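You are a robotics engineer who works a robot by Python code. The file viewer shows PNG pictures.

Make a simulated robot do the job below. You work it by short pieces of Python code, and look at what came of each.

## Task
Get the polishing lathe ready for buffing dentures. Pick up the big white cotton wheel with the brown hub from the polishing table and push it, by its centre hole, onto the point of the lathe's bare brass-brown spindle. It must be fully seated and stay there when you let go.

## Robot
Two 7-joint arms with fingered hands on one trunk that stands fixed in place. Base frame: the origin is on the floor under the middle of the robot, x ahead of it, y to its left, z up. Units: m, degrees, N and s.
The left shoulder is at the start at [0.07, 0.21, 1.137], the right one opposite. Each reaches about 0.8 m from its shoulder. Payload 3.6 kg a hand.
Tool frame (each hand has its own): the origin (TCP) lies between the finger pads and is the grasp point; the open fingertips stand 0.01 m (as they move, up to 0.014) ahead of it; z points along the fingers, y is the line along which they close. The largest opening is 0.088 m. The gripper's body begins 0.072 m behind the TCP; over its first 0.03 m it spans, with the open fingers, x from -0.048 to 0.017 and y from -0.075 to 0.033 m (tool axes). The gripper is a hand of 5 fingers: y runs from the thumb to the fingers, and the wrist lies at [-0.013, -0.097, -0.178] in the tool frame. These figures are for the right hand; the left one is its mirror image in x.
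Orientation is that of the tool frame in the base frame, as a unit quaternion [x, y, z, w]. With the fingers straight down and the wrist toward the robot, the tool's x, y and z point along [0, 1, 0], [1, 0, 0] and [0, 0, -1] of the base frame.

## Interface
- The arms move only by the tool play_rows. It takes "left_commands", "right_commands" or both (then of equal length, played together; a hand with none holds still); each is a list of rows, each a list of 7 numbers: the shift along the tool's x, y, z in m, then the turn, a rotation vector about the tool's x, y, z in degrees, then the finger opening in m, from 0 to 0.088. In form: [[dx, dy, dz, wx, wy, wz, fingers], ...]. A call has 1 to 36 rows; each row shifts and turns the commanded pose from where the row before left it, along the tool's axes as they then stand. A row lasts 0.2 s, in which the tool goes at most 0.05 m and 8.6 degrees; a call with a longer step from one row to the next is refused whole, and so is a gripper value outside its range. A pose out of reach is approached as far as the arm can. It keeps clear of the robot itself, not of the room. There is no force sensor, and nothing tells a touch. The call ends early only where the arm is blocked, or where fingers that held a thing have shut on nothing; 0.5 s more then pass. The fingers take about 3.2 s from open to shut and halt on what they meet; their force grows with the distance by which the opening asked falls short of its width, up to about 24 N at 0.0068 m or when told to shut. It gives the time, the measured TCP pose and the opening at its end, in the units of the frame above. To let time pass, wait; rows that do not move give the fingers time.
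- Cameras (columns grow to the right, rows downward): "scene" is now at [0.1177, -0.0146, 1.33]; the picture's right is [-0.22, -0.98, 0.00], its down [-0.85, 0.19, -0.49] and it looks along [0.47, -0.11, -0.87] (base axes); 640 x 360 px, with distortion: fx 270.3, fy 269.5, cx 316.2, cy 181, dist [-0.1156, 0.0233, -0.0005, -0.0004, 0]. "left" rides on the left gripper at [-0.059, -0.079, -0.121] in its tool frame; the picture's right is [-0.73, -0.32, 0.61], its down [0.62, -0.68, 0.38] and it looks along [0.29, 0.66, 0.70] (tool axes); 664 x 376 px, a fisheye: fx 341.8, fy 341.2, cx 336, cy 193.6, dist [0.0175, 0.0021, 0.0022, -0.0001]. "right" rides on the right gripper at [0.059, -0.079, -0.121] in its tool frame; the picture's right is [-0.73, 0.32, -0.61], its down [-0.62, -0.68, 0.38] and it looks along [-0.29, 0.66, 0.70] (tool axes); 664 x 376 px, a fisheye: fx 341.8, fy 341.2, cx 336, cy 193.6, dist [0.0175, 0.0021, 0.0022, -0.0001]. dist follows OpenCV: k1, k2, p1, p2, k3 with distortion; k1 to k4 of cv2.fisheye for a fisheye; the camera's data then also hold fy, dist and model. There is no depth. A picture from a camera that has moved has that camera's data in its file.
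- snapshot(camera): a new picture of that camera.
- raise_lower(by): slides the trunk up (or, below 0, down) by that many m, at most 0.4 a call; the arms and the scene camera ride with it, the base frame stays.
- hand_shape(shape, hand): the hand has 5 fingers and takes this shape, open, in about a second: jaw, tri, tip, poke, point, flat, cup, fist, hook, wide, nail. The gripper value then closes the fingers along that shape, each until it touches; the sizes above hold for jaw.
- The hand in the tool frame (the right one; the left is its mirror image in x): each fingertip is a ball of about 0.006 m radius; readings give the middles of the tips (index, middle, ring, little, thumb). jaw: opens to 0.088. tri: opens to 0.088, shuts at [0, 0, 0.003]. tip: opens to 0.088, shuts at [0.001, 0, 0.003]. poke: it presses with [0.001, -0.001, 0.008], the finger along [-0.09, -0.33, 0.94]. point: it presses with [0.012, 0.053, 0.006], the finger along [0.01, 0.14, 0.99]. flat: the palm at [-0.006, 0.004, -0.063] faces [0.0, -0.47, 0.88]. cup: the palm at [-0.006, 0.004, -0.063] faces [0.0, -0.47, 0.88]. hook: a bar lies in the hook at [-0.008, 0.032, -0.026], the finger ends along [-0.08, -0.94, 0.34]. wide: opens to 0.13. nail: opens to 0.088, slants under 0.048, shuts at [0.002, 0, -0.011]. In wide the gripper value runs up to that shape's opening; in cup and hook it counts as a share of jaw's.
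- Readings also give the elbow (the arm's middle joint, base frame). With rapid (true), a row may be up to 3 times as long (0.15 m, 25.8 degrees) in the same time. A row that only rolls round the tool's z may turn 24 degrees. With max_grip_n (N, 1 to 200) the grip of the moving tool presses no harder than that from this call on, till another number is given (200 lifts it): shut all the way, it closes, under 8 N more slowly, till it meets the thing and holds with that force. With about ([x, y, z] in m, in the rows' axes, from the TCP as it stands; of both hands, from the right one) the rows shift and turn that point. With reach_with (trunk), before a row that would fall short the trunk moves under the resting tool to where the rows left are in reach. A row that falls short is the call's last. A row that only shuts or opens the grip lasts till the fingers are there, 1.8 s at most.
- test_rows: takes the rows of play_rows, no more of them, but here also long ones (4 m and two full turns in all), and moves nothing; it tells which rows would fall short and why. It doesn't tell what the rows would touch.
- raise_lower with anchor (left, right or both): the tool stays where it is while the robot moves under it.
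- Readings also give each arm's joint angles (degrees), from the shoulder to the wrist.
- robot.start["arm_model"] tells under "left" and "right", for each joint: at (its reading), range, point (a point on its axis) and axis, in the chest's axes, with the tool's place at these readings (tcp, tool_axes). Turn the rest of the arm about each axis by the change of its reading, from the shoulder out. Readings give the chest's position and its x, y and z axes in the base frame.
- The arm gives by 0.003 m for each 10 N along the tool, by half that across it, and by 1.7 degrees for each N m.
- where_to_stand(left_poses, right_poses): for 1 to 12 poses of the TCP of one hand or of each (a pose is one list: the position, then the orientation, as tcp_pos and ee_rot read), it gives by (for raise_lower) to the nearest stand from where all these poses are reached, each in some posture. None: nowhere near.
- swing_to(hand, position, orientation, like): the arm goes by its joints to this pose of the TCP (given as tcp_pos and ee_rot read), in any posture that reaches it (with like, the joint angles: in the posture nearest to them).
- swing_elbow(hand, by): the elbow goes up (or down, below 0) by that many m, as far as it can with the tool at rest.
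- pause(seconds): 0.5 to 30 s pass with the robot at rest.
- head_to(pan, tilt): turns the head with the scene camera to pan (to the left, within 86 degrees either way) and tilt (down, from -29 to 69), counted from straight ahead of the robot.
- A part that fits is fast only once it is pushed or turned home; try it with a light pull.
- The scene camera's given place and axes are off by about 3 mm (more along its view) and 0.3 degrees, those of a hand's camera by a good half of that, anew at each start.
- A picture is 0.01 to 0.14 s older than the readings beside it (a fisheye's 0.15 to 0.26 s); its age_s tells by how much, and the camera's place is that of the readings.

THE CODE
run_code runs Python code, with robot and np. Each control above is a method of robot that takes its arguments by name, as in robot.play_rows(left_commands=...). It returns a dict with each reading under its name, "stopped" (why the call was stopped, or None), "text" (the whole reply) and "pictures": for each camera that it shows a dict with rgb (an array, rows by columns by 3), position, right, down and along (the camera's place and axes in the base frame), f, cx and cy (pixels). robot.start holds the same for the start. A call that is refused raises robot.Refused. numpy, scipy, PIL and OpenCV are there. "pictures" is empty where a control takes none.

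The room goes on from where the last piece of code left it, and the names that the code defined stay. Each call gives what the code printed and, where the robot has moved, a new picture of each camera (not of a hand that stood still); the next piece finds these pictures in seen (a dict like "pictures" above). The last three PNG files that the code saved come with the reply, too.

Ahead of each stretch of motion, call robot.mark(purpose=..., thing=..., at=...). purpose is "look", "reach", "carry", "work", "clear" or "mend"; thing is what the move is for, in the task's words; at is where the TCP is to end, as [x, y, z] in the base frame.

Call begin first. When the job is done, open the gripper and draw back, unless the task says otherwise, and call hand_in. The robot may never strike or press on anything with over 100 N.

Request:
begin()

```text
The code runs in /workdir/runs/start0.
time: 0.0
left_tcp_pos: [0.5244, 0.2183, 1.0855]
left_ee_rot: [0.707, 0.708, -0.001, -0.001]
left_finger_gap: 0.0876
left_shape: jaw
left_fingertips: [[-0.0049, 0.0483, 0.001], [0.009, 0.0499, 0.0026], [0.0232, 0.0502, 0.0004], [0.0359, 0.0477, -0.0158], [-0.0006, -0.0504, 0.0009]]
left_joint angles: [108.6, 57.8, -88.6, 113.3, 75.2, -80.9, 56.6]
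left_elbow: [0.2496, 0.4549, 1.1989]
right_tcp_pos: [0.5092, -0.2511, 1.0964]
right_ee_rot: [0.707, 0.707, 0.0, -0.001]
right_finger_gap: 0.0876
right_shape: jaw
right_fingertips: [[0.0049, 0.0494, 0.0021], [-0.0083, 0.0503, 0.0028], [-0.0228, 0.05, -0.0001], [-0.0356, 0.0469, -0.0154], [0.0006, -0.0503, 0.0017]]
right_joint angles: [111.6, 63.8, -89.4, 115.0, -101.9, 80.9, -127.9]
right_elbow: [0.2209, -0.4714, 1.1937]
trunk travel left (down, up): [-0.673, 0.267]
chest position: [0.0038, -0.0007, 1.1374]
chest axes: [[1.0, 0.0, -0.0026], [0.0, 1.0, 0.0001], [0.0026, -0.0001, 1.0]]
head pan, tilt: [-12.7, 60.7]
at 0 s; pictures: scene, right, left
```

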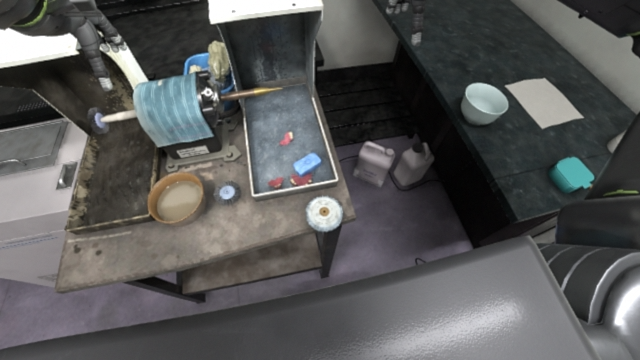

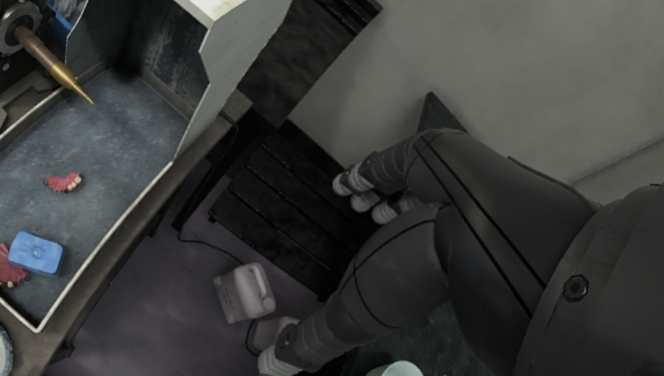

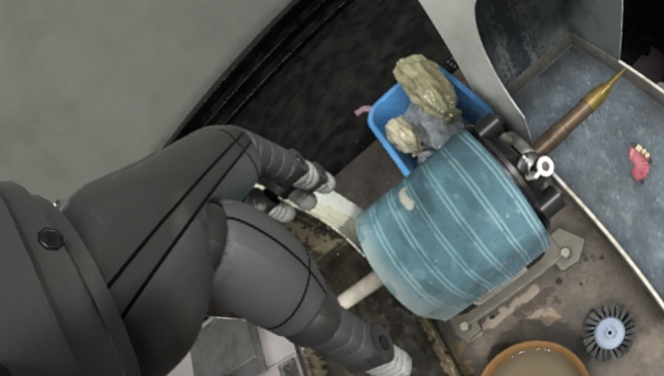

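```python
import cv2, pickle
from PIL import Image
S=robot.start
print(S.keys())
for k,p in S['pictures'].items():
    print(k,{a:b for a,b in p.items() if a!='rgb'})
print(S['arm_model'])
def up(p,box,s,name):
    im=Image.fromarray(p['rgb']).crop(box)
    im=im.resize((im.width*s,im.height*s),Image.BICUBIC); im.save(name)
P0=S['pictures']
up(P0['scene'],(160,0,400,270),4,'a.png')
up(P0['right'],(0,0,300,376),3,'b.png')
up(P0['left'],(400,0,664,376),3,'c.png')
```

```text
dict_keys(['stopped', 'text', 'time', 'left_tcp_pos', 'left_ee_rot', 'left_finger_gap', 'left_shape', 'left_fingertips', 'left_joint angles', 'left_elbow', 'right_tcp_pos', 'right_ee_rot', 'right_finger_gap', 'right_shape', 'right_fingertips', 'right_joint angles', 'right_elbow', 'trunk travel left (down, up)', 'chest position', 'chest axes', 'head pan, tilt', 'pictures', 'arm_model'])
scene {'position': array([ 0.1177, -0.0146,  1.33  ]), 'right': array([-2.194e-01, -9.756e-01,  5.000e-04]), 'down': array([-0.8522,  0.1914, -0.4869]), 'along': array([ 0.475 , -0.1072, -0.8734]), 'f': 270.3, 'cx': 316.2, 'cy': 181.0, 'fy': 269.5, 'dist': array([-0.1156,  0.0233, -0.0005, -0.0004,  0.    ]), 'model': 'radial', 'age_s': 0.113}
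right {'position': array([ 0.432 , -0.1921,  1.217 ]), 'right': array([ 0.3218, -0.7272,  0.6062]), 'down': array([-0.6835, -0.6215, -0.3827]), 'along': array([ 0.6552, -0.2912, -0.6971]), 'f': 341.8, 'cx': 336.0, 'cy': 193.6, 'fy': 341.2, 'dist': array([ 0.0175,  0.0021,  0.0022, -0.0001]), 'model': 'fisheye', 'age_s': 0.212}
left {'position': array([0.4462, 0.1581, 1.2073]), 'right': array([-0.3238, -0.7257, -0.607 ]), 'down': array([-0.6821,  0.6237, -0.3817]), 'along': array([ 0.6556,  0.2905, -0.697 ]), 'f': 341.8, 'cx': 336.0, 'cy': 193.6, 'fy': 341.2, 'dist': array([ 0.0175,  0.0021,  0.0022, -0.0001]), 'model': 'fisheye', 'age_s': 0.203}
{'left': {'at': [108.59, 57.76, -88.58, 113.26, 75.21, -80.93, 56.6], 'range': [[-66.0, 170.0], [-23.0, 147.0], [-147.0, 147.0], [2.0, 144.0], [-164.0, 164.0], [-81.0, 81.0], [-172.0, 172.0]], 'point': [[0.067, 0.1425, 0.0003], [0.067, 0.2104, 0.0003], [0.1135, 0.2883, 0.0161], [0.2451, 0.4544, 0.0614], [0.317, 0.3941, 0.0884], [0.4217, 0.2309, 0.1287], [0.455, 0.2309, 0.0849]], 'axis': [[0.0, -1.0, 0.0001], [-0.3212, 0.0001, 0.947], [-0.5052, -0.8458, -0.1713], [0.341, -0.0134, -0.94], [-0.5287, 0.824, -0.2036], [-0.6644, -0.5511, -0.5049], [-0.605, -0.0001, 0.7962]], 'slides': [False, False, False, False, False, False, False], 'tcp': [0.5193, 0.2183, -0.0487], 'tool_axes': [[-0.0007, 1.0, -0.0003], [1.0, 0.0007, 0.004], [0.004, -0.0003, -1.0]]}, 'right': {'at': [111.56, 63.8, -89.36, 114.98, -101.9, 80.92, -127.86], 'range': [[-66.0, 170.0], [-23.0, 147.0], [-147.0, 147.0], [2.0, 144.0], [-164.0, 164.0], [-81.0, 81.0], [-172.0, 172.0]], 'point': [[0.067, -0.1422, 0.0003], [0.067, -0.2102, 0.0003], [0.1048, -0.2927, 0.0154], [0.217, -0.4725, 0.0604], [0.292, -0.4182, 0.0914], [0.4066, -0.2639, 0.1392], [0.4398, -0.2639, 0.0954]],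 'axis': [[0.0, -1.0, 0.0001], [0.3699, -0.0001, -0.9291], [0.4103, -0.8972, 0.1634], [-0.3792, -0.0049, 0.9253], [0.5786, 0.7791, 0.2412], [-0.6284, 0.6143, -0.4772], [0.6048, 0.0, -0.7964]], 'slides': [False, False, False, False, False, False, False], 'tcp': [0.5041, -0.2513, -0.0383], 'tool_axes': [[0.0006, 1.0, 0.0005], [1.0, -0.0006, 0.0037], [0.0037, 0.0005, -1.0]]}}
at 0 s; pictures: a.png, b.png, c.png
```

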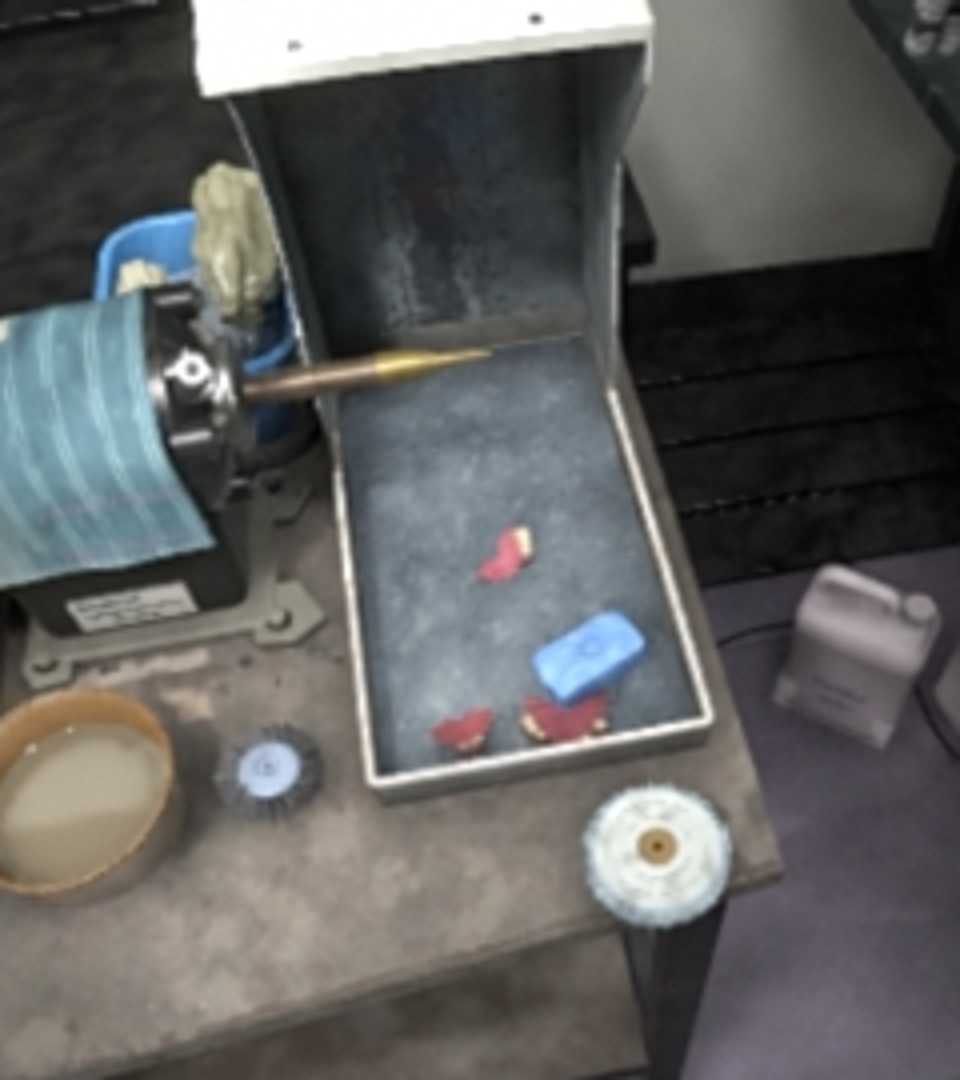

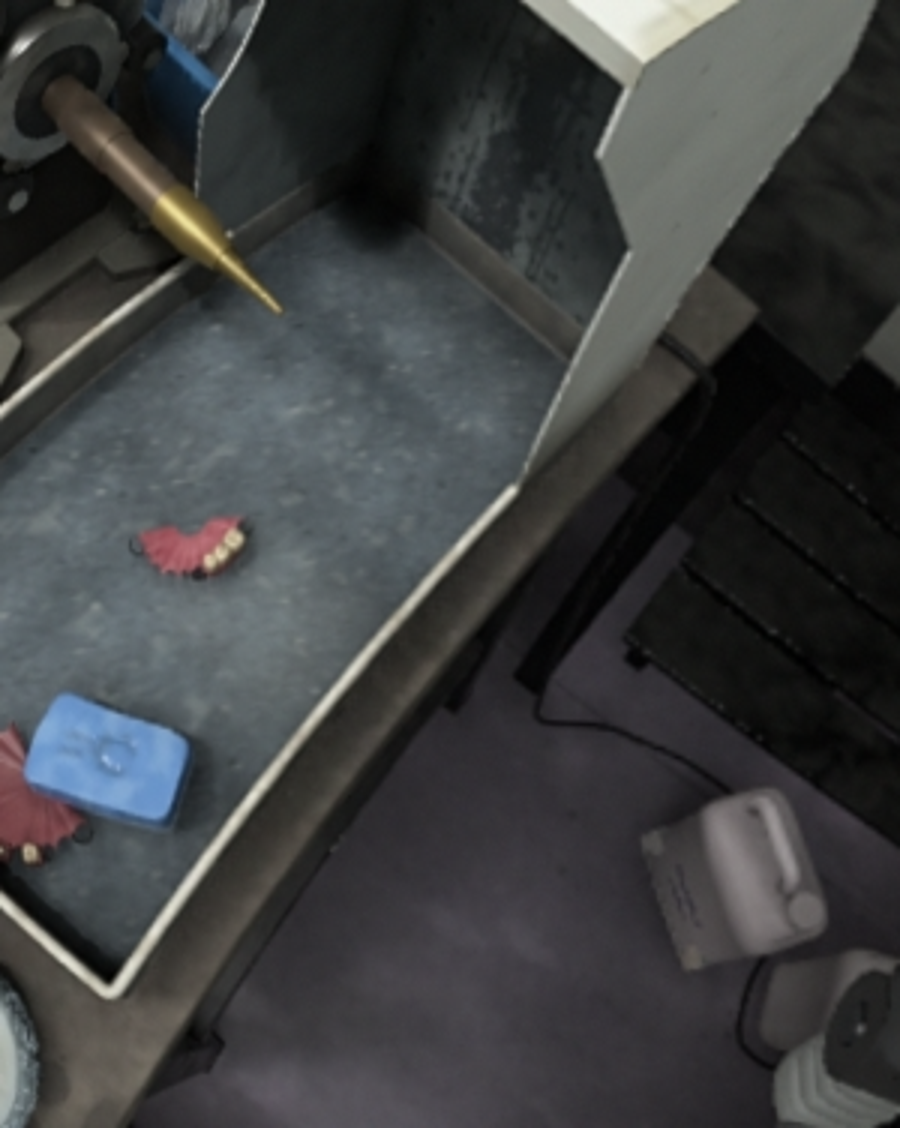

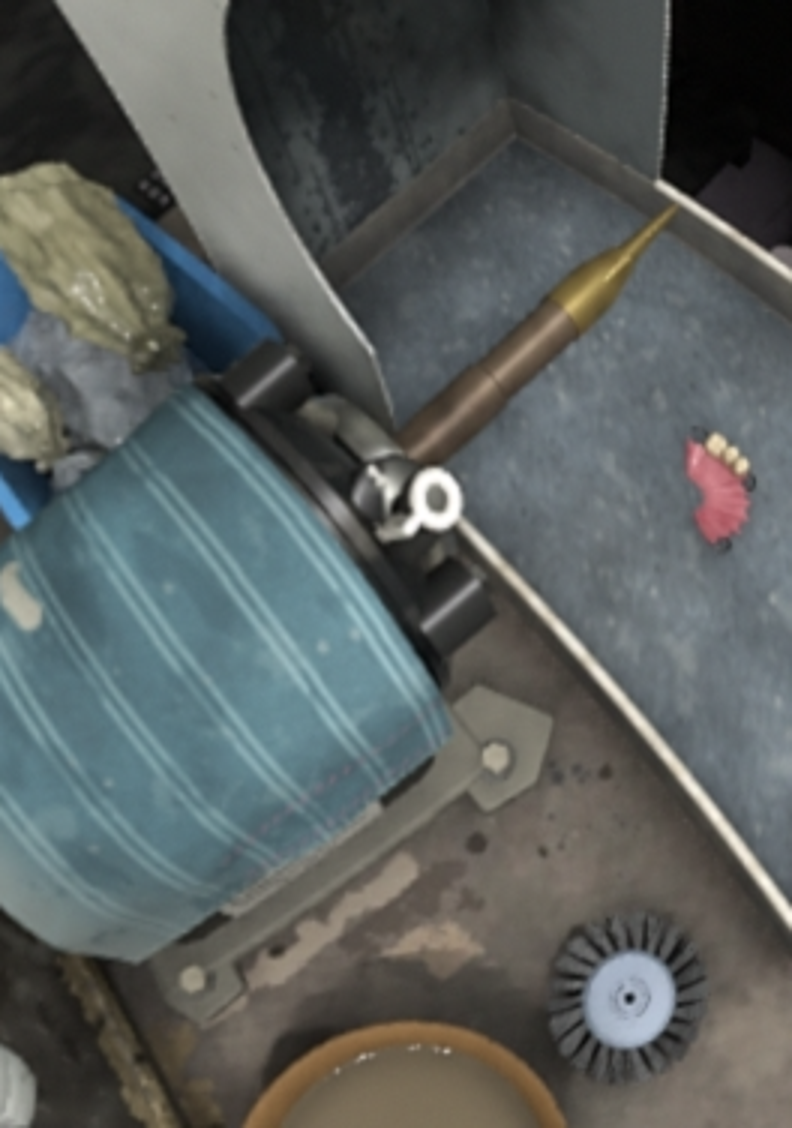

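```python
from scipy.spatial.transform import Rotation as Rot
np.set_printoptions(precision=4,suppress=True)
def KD(p):
    return np.array([[p['f'],0,p['cx']],[0,p['fy'],p['cy']],[0,0,1.]]),np.array(p['dist'],float)
def CR(p): return np.array([p['right'],p['down'],p['along']]).T
def ray(p,uv):
    K,D=KD(p); a=np.array(uv,float).reshape(1,1,2)
    if p['model']=='fisheye': n=cv2.fisheye.undistortPoints(a,K,D)[0,0]
    else: n=cv2.undistortPointsIter(a,K,D,None,None,(3,100,1e-9))[0,0]
    d=CR(p)@np.array([n[0],n[1],1]); return np.array(p['position']),d/np.linalg.norm(d)
def proj(p,X):
    K,D=KD(p); X=np.atleast_2d(np.array(X,float)); c=(X-p['position'])@np.linalg.inv(CR(p)).T
    if p['model']=='fisheye':
        r=np.hypot(c[:,0],c[:,1]); th=np.arctan2(r,c[:,2]); td=th*(1+D[0]*th**2+D[1]*th**4+D[2]*th**6+D[3]*th**8)
        u=np.stack([K[0,0]*td*c[:,0]/r+K[0,2],K[1,1]*td*c[:,1]/r+K[1,2]],1)
    else: u=cv2.projectPoints(c.reshape(-1,1,3),np.zeros(3),np.zeros(3),K,D)[0].reshape(-1,2)
    return u
def tri(obs):
    A=np.zeros((3,3));b=np.zeros(3)
    for p,uv in obs:
        o,d=ray(p,uv);M=np.eye(3)-np.outer(d,d);A+=M;b+=M@o
    X=np.linalg.solve(A,b)
    return X,[ (proj(p,X)[0]-uv).round(1) for p,uv in obs]
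def onz(p,uv,z):
    o,d=ray(p,uv);return o+d*(z-o[2])/d[2]
def fa(x,y): return (160+(x+.5)/4-.5,(y+.5)/4-.5)
def fb(x,y): return ((x+.5)/3-.5,(y+.5)/3-.5)
def fc(x,y): return (400+(x+.5)/3-.5,(y+.5)/3-.5)
s0,r0,l0=P0['scene'],P0['right'],P0['left']
print('tip',tri([(s0,fa(493,353)),(r0,fb(282,313)),(l0,fc(677,206))]))
print('brass start',tri([(s0,fa(378,368)),(r0,fb(168,203)),(l0,fc(566,312))]))
print('tray near right corner',tri([(s0,fa(708,718)),(r0,fb(112,992))]))
print('tray/hood right',tri([(s0,fa(612,392)),(r0,fb(517,487)),(l0,fc(660,186))]))
print('brush',tri([(s0,fa(267,768)),(l0,fc(629,998))]))
print('bolt',tri([(s0,fa(279,620)),(l0,fc(495,757))]))
print('bolt2',tri([(s0,fa(45,665)),(l0,fc(194,978))]))
print('denture',tri([(s0,fa(523,543)),(r0,fb(224,551)),(l0,fc(728,453))]))
print('hood top right',tri([(s0,fa(648,42)),(r0,fb(632,85))]))
print('tray far right floor',tri([(s0,fa(585,335)),(l0,fc(516,135))]))
up(s0,(290,180,360,250),12,'a.png')
```

```text
tip (array([ 0.5913, -0.0467,  0.9196]), [array([ 0.3, -1.8]), array([-0.5,  1.4]), array([-0. ,  3.1])])
brass start (array([0.5901, 0.0151, 0.9231]), [array([ 1. , -1.8]), array([-0.9,  0.7]), array([-0.8,  3.7])])
tray near right corner (array([ 0.3976, -0.1259,  0.8042]), [array([0.6, 0.2]), array([-0.5, -1.2])])
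tray/hood right (array([ 0.662 , -0.1297,  0.8091]), [array([ 0.9, -1.9]), array([-1.5,  1.5]), array([-0.9,  2.4])])
brush (array([0.4262, 0.12  , 0.7969]), [array([ 0.8, -0.6]), array([-0.9,  2. ])])
bolt (array([0.5315, 0.1082, 0.791 ]), [array([ 0.8, -0.8]), array([-0.7,  2.2])])
bolt2 (array([0.5326, 0.2561, 0.7879]), [array([ 0.5, -0.3]), array([-0.6,  0.9])])
denture (array([ 0.5578, -0.05  ,  0.7926]), [array([ 1.3, -1.7]), array([-0.9,  0.5]), array([-1.1,  3.3])])
hood top right (array([ 0.5913, -0.1296,  1.082 ]), [array([-0.8, -1.7]), array([-1.7,  4.9])])
tray far right floor (array([ 0.7551, -0.1283,  0.7807]), [array([ 0.6, -1.7]), array([0.7, 3.3])])
at 0 s; pictures: a.png
```

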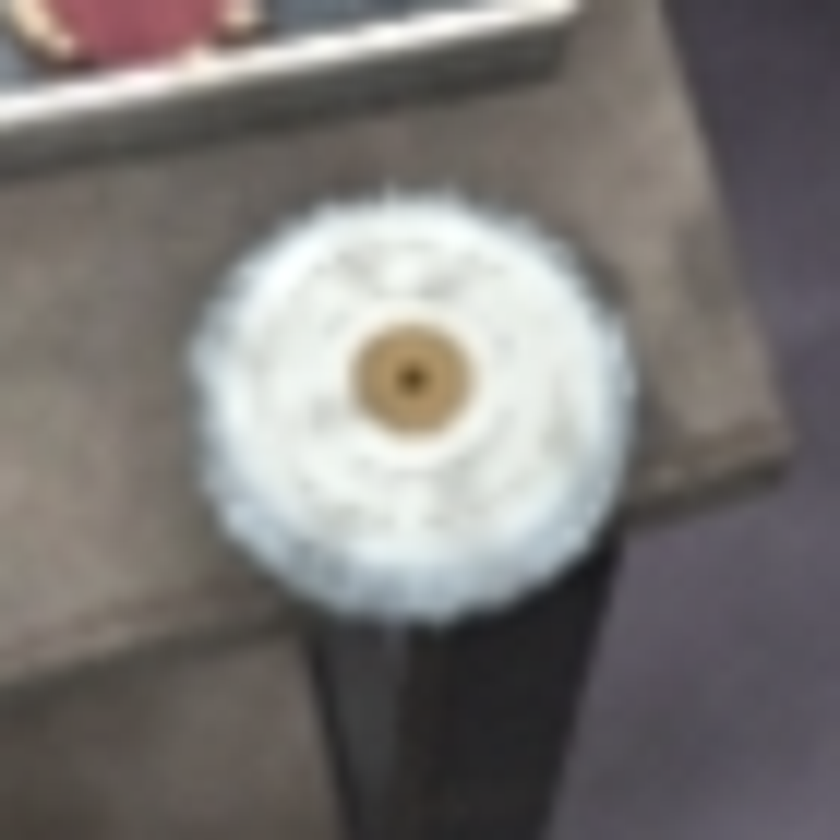

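```python
def snap(c,n=6):
    ps=[robot.snapshot(camera=c)['pictures'][c] for i in range(n)]
    p=dict(ps[-1]); p['rgb']=np.mean([q['rgb'].astype(float) for q in ps],0).round().astype(np.uint8)
    return p
s0b=snap('scene');r0b=snap('right');l0b=snap('left')
print(np.abs(s0b['rgb'].astype(float)-s0['rgb']).mean(), s0b['position'],r0b['position'],l0b['position'])
def fw(x,y): return (290+(x+.5)/12-.5,180+(y+.5)/12-.5)
for z in (0.78,0.80,0.81):
    print(z,'hole',onz(s0,fw(412,378),z),'L',onz(s0,fw(195,385),z),'R',onz(s0,fw(635,385),z),'far',onz(s0,fw(412,195),z),'near',onz(s0,fw(412,622),z),'hubL',onz(s0,fw(350,380),z),'hubR',onz(s0,fw(476,380),z))
print('table corner',onz(s0,fw(790,440),.78),onz(s0,fw(0,655),.78),onz(s0,fa(0,1075),.78))
print('tray bottom', onz(s0,fw(560,70),.78))
up(s0b,(290,180,360,250),12,'a.png')
up(r0b,(0,290,100,376),9,'b.png')
up(r0b,(230,100,560,376),3,'c.png')
```

```text
0.6522120949074074 [ 0.1177 -0.0146  1.33  ] [ 0.432  -0.1921  1.217 ] [0.4462 0.1581 1.2073]
0.78 hole [ 0.3392 -0.0819  0.78  ] L [ 0.3465 -0.0429  0.78  ] R [ 0.3288 -0.1214  0.78  ] far [ 0.3755 -0.0906  0.78  ] near [ 0.2937 -0.0711  0.78  ] hubL [ 0.3413 -0.0708  0.78  ] hubR [ 0.3362 -0.0933  0.78  ]
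0.8 hole [ 0.3311 -0.0795  0.8   ] L [ 0.3382 -0.0419  0.8   ] R [ 0.3211 -0.1176  0.8   ] far [ 0.3662 -0.0879  0.8   ] near [ 0.2873 -0.069   0.8   ] hubL [ 0.3332 -0.0687  0.8   ] hubR [ 0.3283 -0.0904  0.8   ]
0.81 hole [ 0.3271 -0.0783  0.81  ] L [ 0.334  -0.0414  0.81  ] R [ 0.3173 -0.1156  0.81  ] far [ 0.3615 -0.0865  0.81  ] near [ 0.2841 -0.068   0.81  ] hubL [ 0.3291 -0.0677  0.81  ] hubR [ 0.3243 -0.089   0.81  ]
table corner [ 0.312  -0.1461  0.78  ] [0.3036 0.001  0.78  ] [0.2856 0.278  0.78  ]
tray bottom [ 0.3954 -0.1247  0.78  ]
at 0 s; pictures: a.png, b.png, c.png
```

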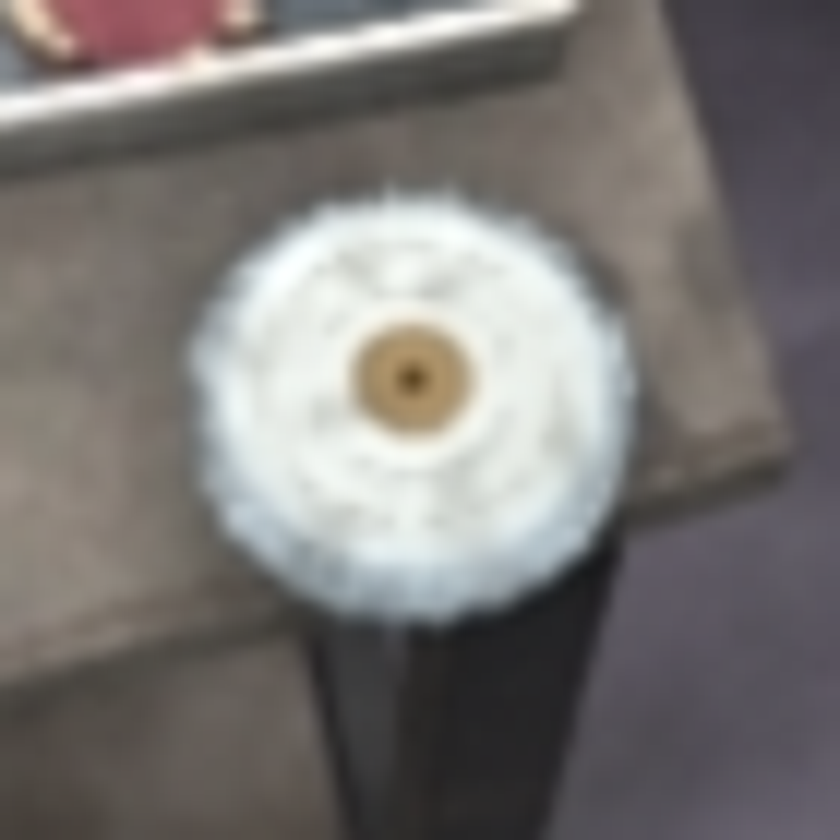

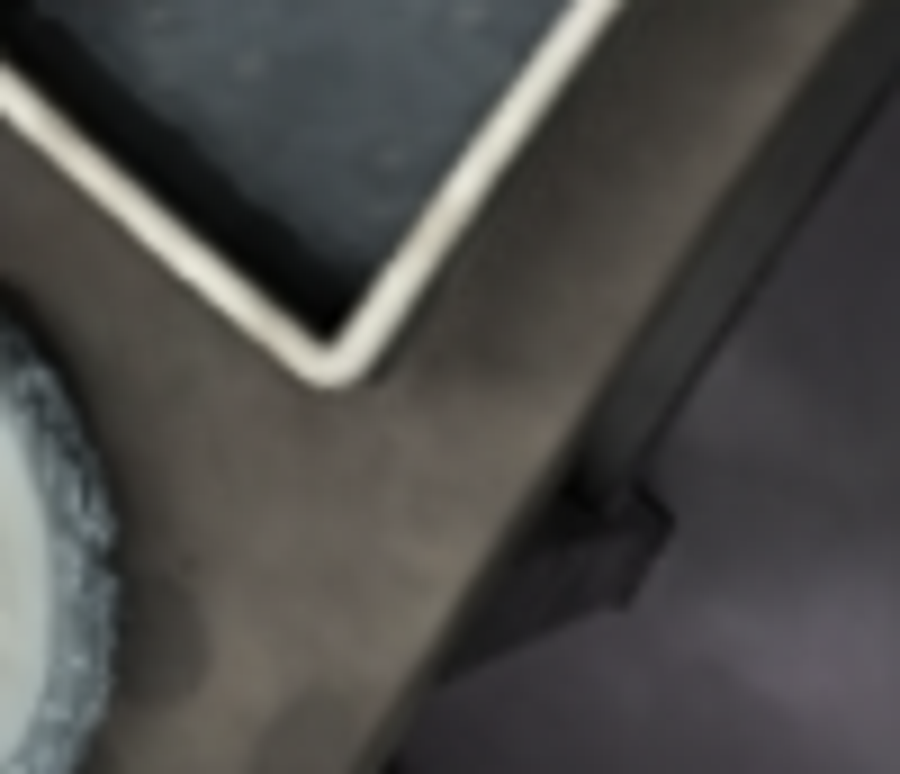

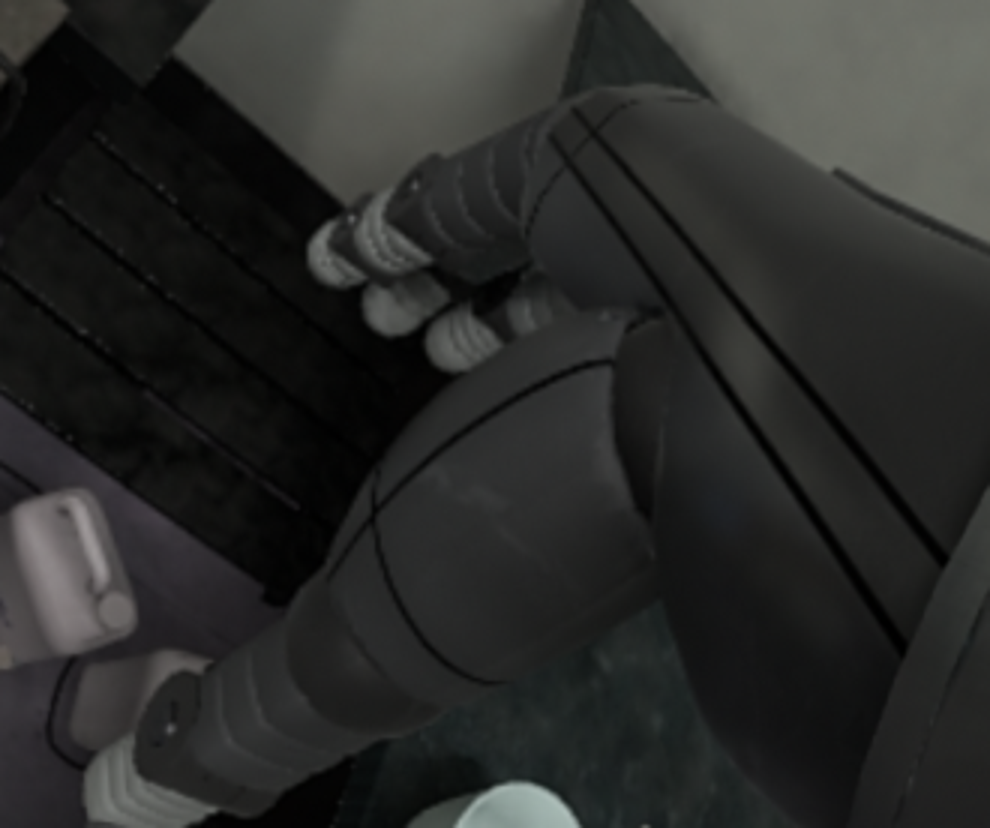

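```python
from scipy.spatial.transform import Slerp
def pose(r,h='right'): return np.array(r[h+'_tcp_pos'],float),Rot.from_quat(r[h+'_ee_rot'])
def to_rows(p0,R0,poses,g):
    rows=[];p,R=np.array(p0),R0
    for i,(q,Q) in enumerate(poses):
        gi=g[i] if hasattr(g,'__len__') else g
        rows.append([*map(float,R.inv().apply(q-p)),*map(float,(R.inv()*Q).as_rotvec(degrees=True)),float(gi)]);p,R=q,Q
    return rows
def line(p0,R0,p1,R1,ds=0.03,da=7,ease=True,n=None):
    p0=np.array(p0,float);p1=np.array(p1,float)
    k=1.3 if ease else 1
    if n is None: n=int(max(1,np.ceil(k*np.linalg.norm(p1-p0)/ds),np.ceil(k*np.degrees((R0.inv()*R1).magnitude())/da)))
    t=np.arange(1,n+1)/n
    if ease: t=0.5*t+0.5*(3*t*t-2*t**3)
    sl=Slerp([0,1],Rot.concatenate([R0,R1]))
    return [(p0+(p1-p0)*s,sl(min(1,s))) for s in t]
Rdown=Rot.from_matrix(np.array([[0,1,0],[1,0,0],[0,0,-1.]]).T)
Rz=lambda a:Rot.from_euler('z',a,degrees=True)
Ry=lambda a:Rot.from_euler('y',a,degrees=True)
Rx=lambda a:Rot.from_euler('x',a,degrees=True)
Rside=Rx(90)*Rdown
print(Rside.as_matrix())
p0,R0=pose(S)
for yaw in (0,30,50):
  for roll in (0,20,40):
    Rg=Rz(yaw)*Rdown; Rs=Ry(roll)*Rside
    ps=[(np.array([.331,-.08,.88]),Rg),(np.array([.331,-.08,.792]),Rg),(np.array([.335,-.085,.88]),Rg),(np.array([.52,-.09,.92]),Rs),(np.array([.591,-.08,.92]),Rs),(np.array([.591,-.02,.92]),Rs)]
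    t=robot.test_rows(right_commands=to_rows(p0,R0,ps,.088))
    print(yaw,roll,t['text'])
print(t.keys())
```

```text
[[ 0.  1.  0.]
 [ 0.  0.  1.]
 [ 1.  0. -0.]]
0 0 right hand would fall short: row 1, 2, 3, 4 (row 1: joint 4 at its end (1 is at the shoulder); short by 0.131 m and 0.0 degrees; another posture of the arm reaches the last pose; with reach_with the robot looks for a place from which the rows are in reach)
right fingertips at the last pose, as now bent (base frame): [[0.64, -0.019, 0.925], [0.641, -0.018, 0.911], [0.641, -0.021, 0.897], [0.639, -0.037, 0.884], [0.541, -0.019, 0.92]]
0 20 right hand would fall short: row 1, 2, 3, 4 (row 1: joint 4 at its end (1 is at the shoulder); short by 0.131 m and 0.0 degrees; another posture of the arm reaches the last pose; with reach_with the robot looks for a place from which the rows are in reach)
right fingertips at the last pose, as now bent (base frame): [[0.638, -0.019, 0.908], [0.635, -0.018, 0.894], [0.63, -0.021, 0.881], [0.624, -0.037, 0.87], [0.544, -0.019, 0.937]]
0 40 right hand would fall short: row 1, 2, 3, 4 (row 1: joint 4 at its end (1 is at the shoulder); short by 0.131 m and 0.0 degrees; another posture of the arm reaches the last pose; with reach_with the robot looks for a place from which the rows are in reach)
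right fingertips at the last pose, as now bent (base frame): [[0.631, -0.019, 0.892], [0.623, -0.018, 0.881], [0.614, -0.021, 0.87], [0.604, -0.037, 0.861], [0.552, -0.019, 0.952]]
30 0 right hand would fall short: row 1, 2, 3, 4 (row 1: joint 4 at its end (1 is at the shoulder); short by 0.123 m and 12.0 degrees; another posture of the arm reaches the last pose; with reach_with the robot looks for a place from which the rows are in reach)
right fingertips at the last pose, as now bent (base frame): [[0.64, -0.018, 0.925], [0.641, -0.017, 0.911], [0.641, -0.02, 0.897], [0.639, -0.036, 0.884], [0.541, -0.019, 0.92]]
30 20 right hand would fall short: row 1, 2, 3, 4 (row 1: joint 4 at its end (1 is at the shoulder); short by 0.123 m and 12.0 degrees; another posture of the arm reaches the last pose; with reach_with the robot looks for a place from which the rows are in reach)
right fingertips at the last pose, as now bent (base frame): [[0.638, -0.018, 0.908], [0.635, -0.017, 0.894], [0.63, -0.02, 0.881], [0.624, -0.036, 0.87], [0.544, -0.019, 0.937]]
30 40 right hand would fall short: row 1, 2, 3, 4 (row 1: joint 4 at its end (1 is at the shoulder); short by 0.123 m and 12.0 degrees; another posture of the arm reaches the last pose; with reach_with the robot looks for a place from which the rows are in reach)
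right fingertips at the last pose, as now bent (base frame): [[0.631, -0.018, 0.892], [0.623, -0.017, 0.881], [0.614, -0.02, 0.87], [0.604, -0.036, 0.861], [0.552, -0.019, 0.952]]
50 0 right hand would fall short: row 1, 2, 3 (row 1: joint 4 at its end (1 is at the shoulder); short by 0.09 m and 13.0 degrees; another posture of the arm reaches the last pose; with reach_with the robot looks for a place from which the rows are in reach)
right fingertips at the last pose, as now bent (base frame): [[0.64, -0.019, 0.925], [0.641, -0.018, 0.911], [0.641, -0.021, 0.897], [0.639, -0.037, 0.884], [0.541, -0.019, 0.92]]
50 20 right hand would fall short: row 1, 2, 3 (row 1: joint 4 at its end (1 is at the shoulder); short by 0.09 m and 13.0 degrees; another posture of the arm reaches the last pose; with reach_with the robot looks for a place from which the rows are in reach)
right fingertips at the last pose, as now bent (base frame): [[0.638, -0.019, 0.908], [0.635, -0.018, 0.894], [0.63, -0.021, 0.881], [0.624, -0.037, 0.87], [0.544, -0.019, 0.937]]
50 40 right hand would fall short: row 1, 2, 3 (row 1: joint 4 at its end (1 is at the shoulder); short by 0.09 m and 13.0 degrees; another posture of the arm reaches the last pose; with reach_with the robot looks for a place from which the rows are in reach)
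right fingertips at the last pose, as now bent (base frame): [[0.631, -0.019, 0.892], [0.623, -0.018, 0.881], [0.614, -0.021, 0.87], [0.604, -0.037, 0.861], [0.552, -0.019, 0.952]]
dict_keys(['stopped', 'text', 'right hand would fall short', 'right fingertips at the last pose, as now bent (base frame)', 'pictures'])
at 0 s; pictures: scene
```

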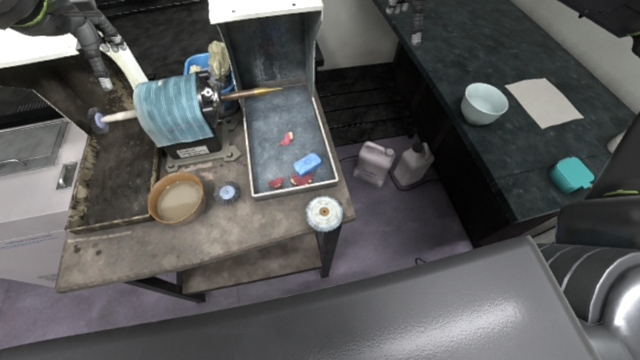

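```python
from scipy.optimize import least_squares
AM=S['arm_model']
def fk(q,h='right'):
    m=AM[h];R=np.eye(3);t=np.zeros(3);pts=[]
    for i in range(7):
        a=np.array(m['axis'][i]);a/=np.linalg.norm(a);p=np.array(m['point'][i])
        pts.append(R@p+t)
        Ri=cv2.Rodrigues(a*np.radians(q[i]-m['at'][i]))[0]
        t=t+R@(p-Ri@p);R=R@Ri
    return R@np.array(m['tcp'])+t,R@np.array(m['tool_axes']).T,np.array(pts)
C0=np.array(S['chest position'])
rng=np.array(AM['right']['range'])
def ik(p,R,dz,q0,h='right'):
    pc=np.array(p)-C0-[0,0,dz];Rm=R.as_matrix();mid=rng.mean(1);half=(rng[:,1]-rng[:,0])/2
    def f(q):
        a,B,_=fk(q,h)
        return np.r_[(a-pc)*1000,cv2.Rodrigues(B@Rm.T)[0].ravel()*200,(q-q0)*0.01,0.5*((q-mid)/half)**6]
    s=least_squares(f,np.clip(q0,rng[:,0]+.1,rng[:,1]-.1),bounds=(rng[:,0],rng[:,1]),max_nfev=60)
    return s.x,np.linalg.norm(s.fun[:6])
q0=np.array(S['right_joint angles'])
for dz in (0,0.1,0.16,0.22):
  for yaw in (0,30,60,90,120):
    Rg=Rz(yaw)*Rdown
    q=q0;out=[]
    for p,R in line(p0,R0,[.331,-.08,.86],Rg,n=4): q,e=ik(p,R,dz,q)
    out+=[q.round(),round(e,1)]
    q,e=ik([.331,-.08,.792],Rg,dz,q);out+=[q.round(),round(e,1),(fk(q)[2][3]+C0+[0,0,dz]).round(2)]
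    print(dz,yaw,*out)
for yaw in (0,30,60,90):
    Rg=Rz(yaw)*Rdown
    print(yaw,robot.where_to_stand(right_poses=[[.331,-.08,.86,*Rg.as_quat()],[.331,-.08,.792,*Rg.as_quat()],[.591,-.09,.92,*Rside.as_quat()],[.591,-.02,.92,*Rside.as_quat()]])['text'])
```

```text
0 0 [ 118.    7. -141.  144. -137.   70.  -31.] 12.9 [ 104.    7. -147.  139. -152.   77.  -27.] 0.0 [ 0.37 -0.23  1.19]
0 30 [ 113.   30. -141.  144. -154.   54.  -71.] 17.4 [  45.   51.  -86.  140. -164.   72. -118.] 2.9 [ 0.22 -0.43  0.99]
0 60 [  82.   57. -107.  143. -135.   48. -141.] 0.0 [  69.   55. -108.  135. -147.   44. -141.] 0.0 [ 0.25 -0.45  1.06]
0 90 [ 119.   37. -147.  134. -108.   11. -172.] 7.2 [ 106.   35. -147.  126. -125.    8. -163.] 0.0 [ 0.33 -0.37  1.18]
0 120 [ 120.   25. -147.  136. -124.    9. -172.] 61.6 [ 106.   27. -147.  128. -133.   10. -172.] 53.4 [ 0.35 -0.33  1.19]
0.1 0 [  94.   12. -145.  135. -157.   81.  -33.] 0.0 [  82.   12. -147.  123. -164.   80.  -35.] 1.1 [ 0.37 -0.26  1.17]
0.1 30 [  27.   49.  -70.  135. -164.   70. -130.] 11.0 [ -12.   27.  -30.  123. -164.   61. -172.] 19.4 [ 0.04 -0.34  0.96]
0.1 60 [  64.   54. -108.  131. -152.   41. -141.] 0.0 [  50.   50. -102.  120. -158.   36. -145.] 0.0 [ 0.23 -0.43  1.09]
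0.1 90 [  98.   36. -144.  122. -129.    9. -164.] 0.0 [  84.   34. -141.  112. -140.    7. -160.] 0.0 [ 0.33 -0.37  1.19]
0.1 120 [ 100.   27. -147.  123. -137.    8. -172.] 50.4 [  88.   26. -147.  112. -145.    3. -172.] 44.5 [ 0.35 -0.33  1.2 ]
0.16 0 [  83.   12. -146.  125. -164.   80.  -35.] 0.0 [  73.    9. -147.  111. -164.   76.  -36.] 11.4 [ 0.36 -0.24  1.19]
0.16 30 [ -12.   27.  -30.  124. -164.   63. -172.] 19.0 [ -11.   27.  -34.  111. -164.   49. -172.] 21.7 [ 0.04 -0.34  1.02]
0.16 60 [  52.   51. -103.  121. -158.   37. -144.] 0.0 [  39.   46.  -96.  108. -161.   30. -150.] 0.0 [ 0.22 -0.41  1.11]
0.16 90 [  86.   35. -141.  113. -139.    8. -159.] 0.0 [  74.   31. -139.  100. -146.    4. -158.] 0.0 [ 0.33 -0.35  1.2 ]
0.16 120 [  89.   26. -147.  113. -144.    4. -172.] 45.2 [  78.   23. -147.   95. -164.  -10. -156.] 34.6 [ 0.35 -0.32  1.21]
0.22 0 [  74.    9. -147.  113. -164.   76.  -36.] 10.1 [  65.    7. -147.   97. -164.   70.  -38.] 19.7 [ 0.34 -0.23  1.21]
0.22 30 [ -11.   27.  -34.  113. -164.   51. -172.] 21.5 [  -8.   26.  -39.   97. -164.   38. -172.] 22.5 [ 0.06 -0.33  1.07]
0.22 60 [  41.   47.  -97.  110. -161.   31. -149.] 0.0 [  31.   41.  -92.   94. -161.   23. -155.] 0.0 [ 0.2  -0.39  1.14]
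0.22 90 [  75.   32. -139.  102. -146.    4. -157.] 0.0 [  64.   27. -137.   87. -149.   -2. -157.] 0.0 [ 0.32 -0.33  1.22]
0.22 120 [  79.   24. -147.   97. -164.  -10. -156.] 35.7 [  69.   19. -147.   81. -164.  -16. -157.] 28.0 [ 0.34 -0.29  1.23]
0 by: -0.3
30 by: -0.4
60 by: 0.0
90 by: 0.0
at 0 s; pictures: scene
```

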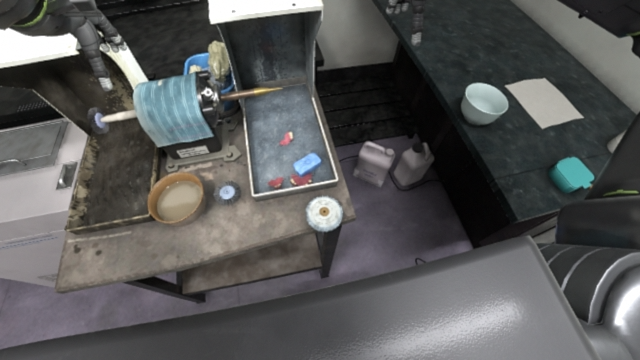

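```python
for yaw in (60,68,75,85):
    Rg=Rz(yaw)*Rdown
    a=np.array([.335,-.09,.86]);b=np.array([.331,-.08,.792])
    ps=line(p0,R0,a,Rg,n=12)+line(a,Rg,b,Rg,n=2)
    t=robot.test_rows(right_commands=to_rows(p0,R0,ps,.088));print(yaw,t['text'].split('\n')[0])
    for roll in (-20,0,20,40):
        Rs=Ry(roll)*Rside
        c=np.array([.591,-.09,.92])
        ps2=ps+line(b,Rg,a,Rg,n=2)+line(a,Rg,c,Rs,n=16)+line(c,Rs,c+[0,.07,0],Rs,n=3)
        t=robot.test_rows(right_commands=to_rows(p0,R0,ps2,.088));print('   ',roll,t['text'].split('\n')[0])
        if yaw==68:
            q=q0
            for i,(p,R) in enumerate(ps2):
                q,e=ik(p,R,0,q)
                if i in(5,11,13,19,23,27,31,34): print('        ',i,q.round(),round(e,1),(fk(q)[2][3]+C0).round(2))
```

```text
60 every row is in reach
    -20 every row is in reach
    0 every row is in reach
    20 every row is in reach
    40 every row is in reach
68 every row is in reach
    -20 right hand would fall short: row 21 (row 21: joint 3, 7 at its end (1 is at the shoulder); short by 0.019 m and 7.0 degrees; another posture of the arm reaches the last pose; with reach_with the robot looks for a place from which the rows are in reach)
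         5 [ 109.   69. -107.  136. -107.   55. -141.] 0.0 [ 0.2  -0.49  1.17]
         11 [  91.   58. -116.  140. -125.   39. -155.] 0.0 [ 0.26 -0.46  1.13]
         13 [  77.   54. -116.  133. -140.   36. -149.] 0.0 [ 0.27 -0.44  1.08]
         19 [ 114.   50. -146.  127.  -90.    1. -172.] 2.4 [ 0.27 -0.44  1.2 ]
         23 [  99.   52. -135.  106. -141.  -26. -105.] 0.0 [ 0.28 -0.44  1.15]
         27 [  80.   48. -119.   87. -129.  -42.  -96.] 0.0 [ 0.29 -0.42  1.08]
         31 [  70.   41. -110.   75. -118.  -49.  -89.] 0.0 [ 0.3  -0.39  1.05]
         34 [  64.   35.  -99.   76. -119.  -40.  -95.] 0.0 [ 0.31 -0.36  1.02]
    0 right hand would fall short: row 21, 22, 23, 24, 25 (row 21: joint 7 at its end (1 is at the shoulder); short by 0.017 m and 7.0 degrees; another posture of the arm reaches the last pose; with reach_with the robot looks for a place from which the rows are in reach)
         5 [ 109.   69. -107.  136. -107.   55. -141.] 0.0 [ 0.2  -0.49  1.17]
         11 [  91.   58. -116.  140. -125.   39. -155.] 0.0 [ 0.26 -0.46  1.13]
         13 [  77.   54. -116.  133. -140.   36. -149.] 0.0 [ 0.27 -0.44  1.08]
         19 [ 102.   58. -128.  126.  -90.   15. -172.] 0.5 [ 0.25 -0.46  1.16]
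         23 [  25.   46.  -33.  111.  -90.   49. -172.] 16.7 [ 0.19 -0.42  0.95]
         27 [  18.   18.   -6.   91.  -90.   61. -172.] 0.6 [ 0.19 -0.3   0.87]
         31 [  21.   12.   -4.   83.  -87.   52. -163.] 0.0 [ 0.2  -0.27  0.87]
         34 [  21.    8.  -12.   84.  -93.   43. -160.] 0.0 [ 0.21 -0.25  0.87]
    20 every row is in reach
         5 [ 109.   69. -107.  136. -107.   55. -141.] 0.0 [ 0.2  -0.49  1.17]
         11 [  91.   58. -116.  140. -125.   39. -155.] 0.0 [ 0.26 -0.46  1.13]
         13 [  77.   54. -116.  133. -140.   36. -149.] 0.0 [ 0.27 -0.44  1.08]
         19 [  93.   60. -117.  126.  -93.   24. -167.] 0.0 [ 0.25 -0.46  1.13]
         23 [  36.   52.  -48.  107.  -80.   45. -169.] 0.0 [ 0.21 -0.44  0.98]
         27 [  29.   40.  -34.   94.  -77.   43. -151.] 0.0 [ 0.21 -0.4   0.94]
         31 [  30.   34.  -32.   88.  -80.   36. -132.] 0.0 [ 0.22 -0.37  0.92]
         34 [  33.   29.  -40.   89.  -92.   29. -120.] 0.0 [ 0.24 -0.34  0.92]
    40 every row is in reach
         5 [ 109.   69. -107.  136. -107.   55. -141.] 0.0 [ 0.2  -0.49  1.17]
         11 [  91.   58. -116.  140. -125.   39. -155.] 0.0 [ 0.26 -0.46  1.13]
         13 [  77.   54. -116.  133. -140.   36. -149.] 0.0 [ 0.27 -0.44  1.08]
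         19 [  92.   59. -115.  125.  -93.   28. -162.] 0.0 [ 0.25 -0.46  1.13]
         23 [  66.   58.  -83.  106.  -68.   35. -160.] 0.0 [ 0.24 -0.45  1.06]
         27 [  55.   52.  -70.   93.  -60.   33. -138.] 0.0 [ 0.25 -0.43  1.03]
         31 [  57.   48.  -72.   88.  -58.   26. -115.] 0.0 [ 0.26 -0.42  1.02]
         34 [  65.   41.  -83.   89.  -68.   17. -101.] 0.0 [ 0.3  -0.39  1.03]
75 every row is in reach
    -20 right hand would fall short: row 19, 20, 21, 22, 23, 24, 25, 26 (row 19: joint 3, 7 at its end (1 is at the shoulder); short by 0.007 m and 3.0 degrees; another posture of the arm reaches the last pose; with reach_with the robot looks for a place from which the rows are in reach)
    0 right hand would fall short: row 19, 20, 21, 22, 23, 24, 25, 26, 27, 28, 29, 30, 31, 32, 33, 34, 35 (row 19: joint 3, 7 at its end (1 is at the shoulder); short by 0.007 m and 3.0 degrees; another posture of the arm reaches the last pose; with reach_with the robot looks for a place from which the rows are in reach)
    20 right hand would fall short: row 19, 20, 21, 22, 23, 24, 25, 26 (row 19: joint 3, 7 at its end (1 is at the shoulder); short by 0.007 m and 3.0 degrees; another posture of the arm reaches the last pose; with reach_with the robot looks for a place from which the rows are in reach)
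    40 right hand would fall short: row 20, 21, 22 (row 20: joint 7 at its end (1 is at the shoulder); short by 0.011 m and 6.0 degrees; another posture of the arm reaches the last pose; with reach_with the robot looks for a place from which the rows are in reach)
85 every row is in reach
    -20 right hand would fall short: row 16, 17, 18, 19, 20, 21, 22, 23, 24, 25, 26, 27, 28, 29, 30, 31, 32, 33, 34, 35 (row 16: joint 3, 7 at its end (1 is at the shoulder); short by 0.009 m and 0.0 degrees; another posture of the arm reaches the last pose; with reach_with the robot looks for a place from which the rows are in reach)
    0 right hand would fall short: row 16, 17, 18, 19, 20, 21, 22, 23, 24, 25, 26, 27, 28, 29, 30, 31, 32, 33, 34, 35 (row 16: joint 3, 7 at its end (1 is at the shoulder); short by 0.009 m and 0.0 degrees; another posture of the arm reaches the last pose; with reach_with the robot looks for a place from which the rows are in reach)
    20 right hand would fall short: row 16, 17, 18, 19, 20, 21, 22, 23, 24, 25, 26, 27, 28, 29, 30, 31, 32, 33, 34, 35 (row 16: joint 3, 7 at its end (1 is at the shoulder); short by 0.009 m and 0.0 degrees; another posture of the arm reaches the last pose; with reach_with the robot looks for a place from which the rows are in reach)
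    40 right hand would fall short: row 16, 17, 18, 19, 20, 21, 22, 23, 24, 25, 26, 27, 28, 29 (row 16: joint 3, 7 at its end (1 is at the shoulder); short by 0.009 m and 0.0 degrees; another posture of the arm reaches the last pose; with reach_with the robot looks for a place from which the rows are in reach)
at 0 s; pictures: scene
```

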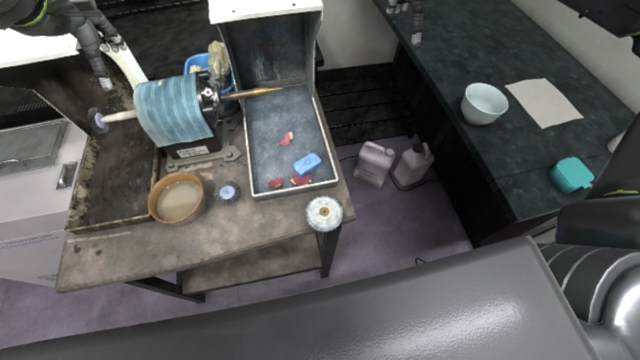

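```python
Rg=Rz(60)*Rdown
cmd=[p0,R0]
log=[]
def play(ps,g,**kw):
    rows=to_rows(cmd[0],cmd[1],ps,g)
    r=robot.play_rows(right_commands=rows,**kw)
    cmd[0],cmd[1]=ps[-1]
    p,R=pose(r)
    print('stopped',r['stopped'],'t',r['time'],'pos',p,'err',(p-cmd[0]),'rot err',(R*cmd[1].inv()).as_rotvec(degrees=True),'gap',r['right_finger_gap'])
    print(r['right_fingertips'],r['right_joint angles'],r['right_elbow'],r['chest position'])
    log.append(r);return r
a=np.array([.332,-.082,.855])
robot.mark(purpose='reach',thing='big white cotton wheel',at=a.tolist())
r=play(line(p0,R0,a,Rg,n=13),.088)
print(r['text'])
```

```text
stopped None t 3.6 pos [ 0.3332 -0.0818  0.8541] err [ 0.0012  0.0002 -0.0009] rot err [-0.1403 -0.081  -0.0178] gap 0.0876
[[0.0049, 0.0494, 0.0021], [-0.0083, 0.0503, 0.0028], [-0.0228, 0.05, -0.0001], [-0.0356, 0.0469, -0.0154], [0.0006, -0.0503, 0.0017]] [85.7, 56.7, -112.2, 142.3, -136.3, 45.8, -139.1] [0.2617, -0.4531, 1.1106] [0.0036, -0.0004, 1.1374]
time: 3.6
left_tcp_pos: [0.5245, 0.2188, 1.0858]
left_ee_rot: [0.707, 0.708, -0.001, -0.001]
left_finger_gap: 0.0876
left_shape: jaw
left_fingertips: [[-0.0049, 0.0483, 0.001], [0.009, 0.0499, 0.0026], [0.0232, 0.0502, 0.0004], [0.0359, 0.0477, -0.0158], [-0.0006, -0.0504, 0.0009]]
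left_joint angles: [108.6, 57.7, -88.6, 113.1, 75.3, -81.0, 56.5]
left_elbow: [0.2496, 0.4549, 1.1989]
right_tcp_pos: [0.3332, -0.0818, 0.8541]
right_ee_rot: [0.259, 0.966, -0.001, 0.001]
right_finger_gap: 0.0876
right_shape: jaw
right_fingertips: [[0.0049, 0.0494, 0.0021], [-0.0083, 0.0503, 0.0028], [-0.0228, 0.05, -0.0001], [-0.0356, 0.0469, -0.0154], [0.0006, -0.0503, 0.0017]]
right_joint angles: [85.7, 56.7, -112.2, 142.3, -136.3, 45.8, -139.1]
right_elbow: [0.2617, -0.4531, 1.1106]
right joints allow a turn about the tool's z of: [0.0, -20.0]
trunk travel left (down, up): [-0.673, 0.267]
chest position: [0.0036, -0.0004, 1.1374]
chest axes: [[1.0, 0.0, -0.0024], [0.0, 1.0, -0.0002], [0.0024, 0.0002, 1.0]]
head pan, tilt: [-12.7, 60.7]
at 4 s; pictures: scene, right
```

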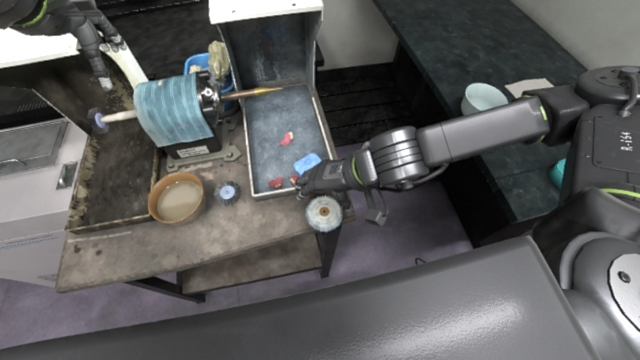

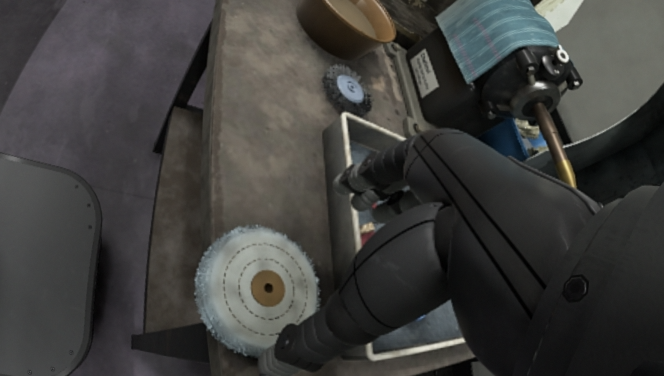

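```python
r1=snap('right');s1=snap('scene');l1=snap('left')
up(r1,(180,210,340,376),6,'a.png')
up(r1,(300,20,600,220),4,'b.png')
up(s1,(200,140,360,250),6,'c.png')
for p in (r1,s1,l1): print({a:b for a,b in p.items() if a in('position','right','down','along')})
```

```text
{'position': array([ 0.2423, -0.1204,  0.9758]), 'right': array([ 0.7896, -0.0834,  0.6079]), 'down': array([ 0.1976, -0.9034, -0.3805]), 'along': array([ 0.581 ,  0.4206, -0.6969])}
{'position': array([ 0.1175, -0.0142,  1.3301]), 'right': array([-0.2194, -0.9756,  0.0007]), 'down': array([-0.8521,  0.1913, -0.4871]), 'along': array([ 0.4751, -0.1075, -0.8733])}
{'position': array([0.4465, 0.1586, 1.2076]), 'right': array([-0.3244, -0.7258, -0.6066]), 'down': array([-0.6825,  0.6236, -0.3811]), 'along': array([ 0.6549,  0.2904, -0.6977])}
at 4 s; pictures: a.png, b.png, c.png
```

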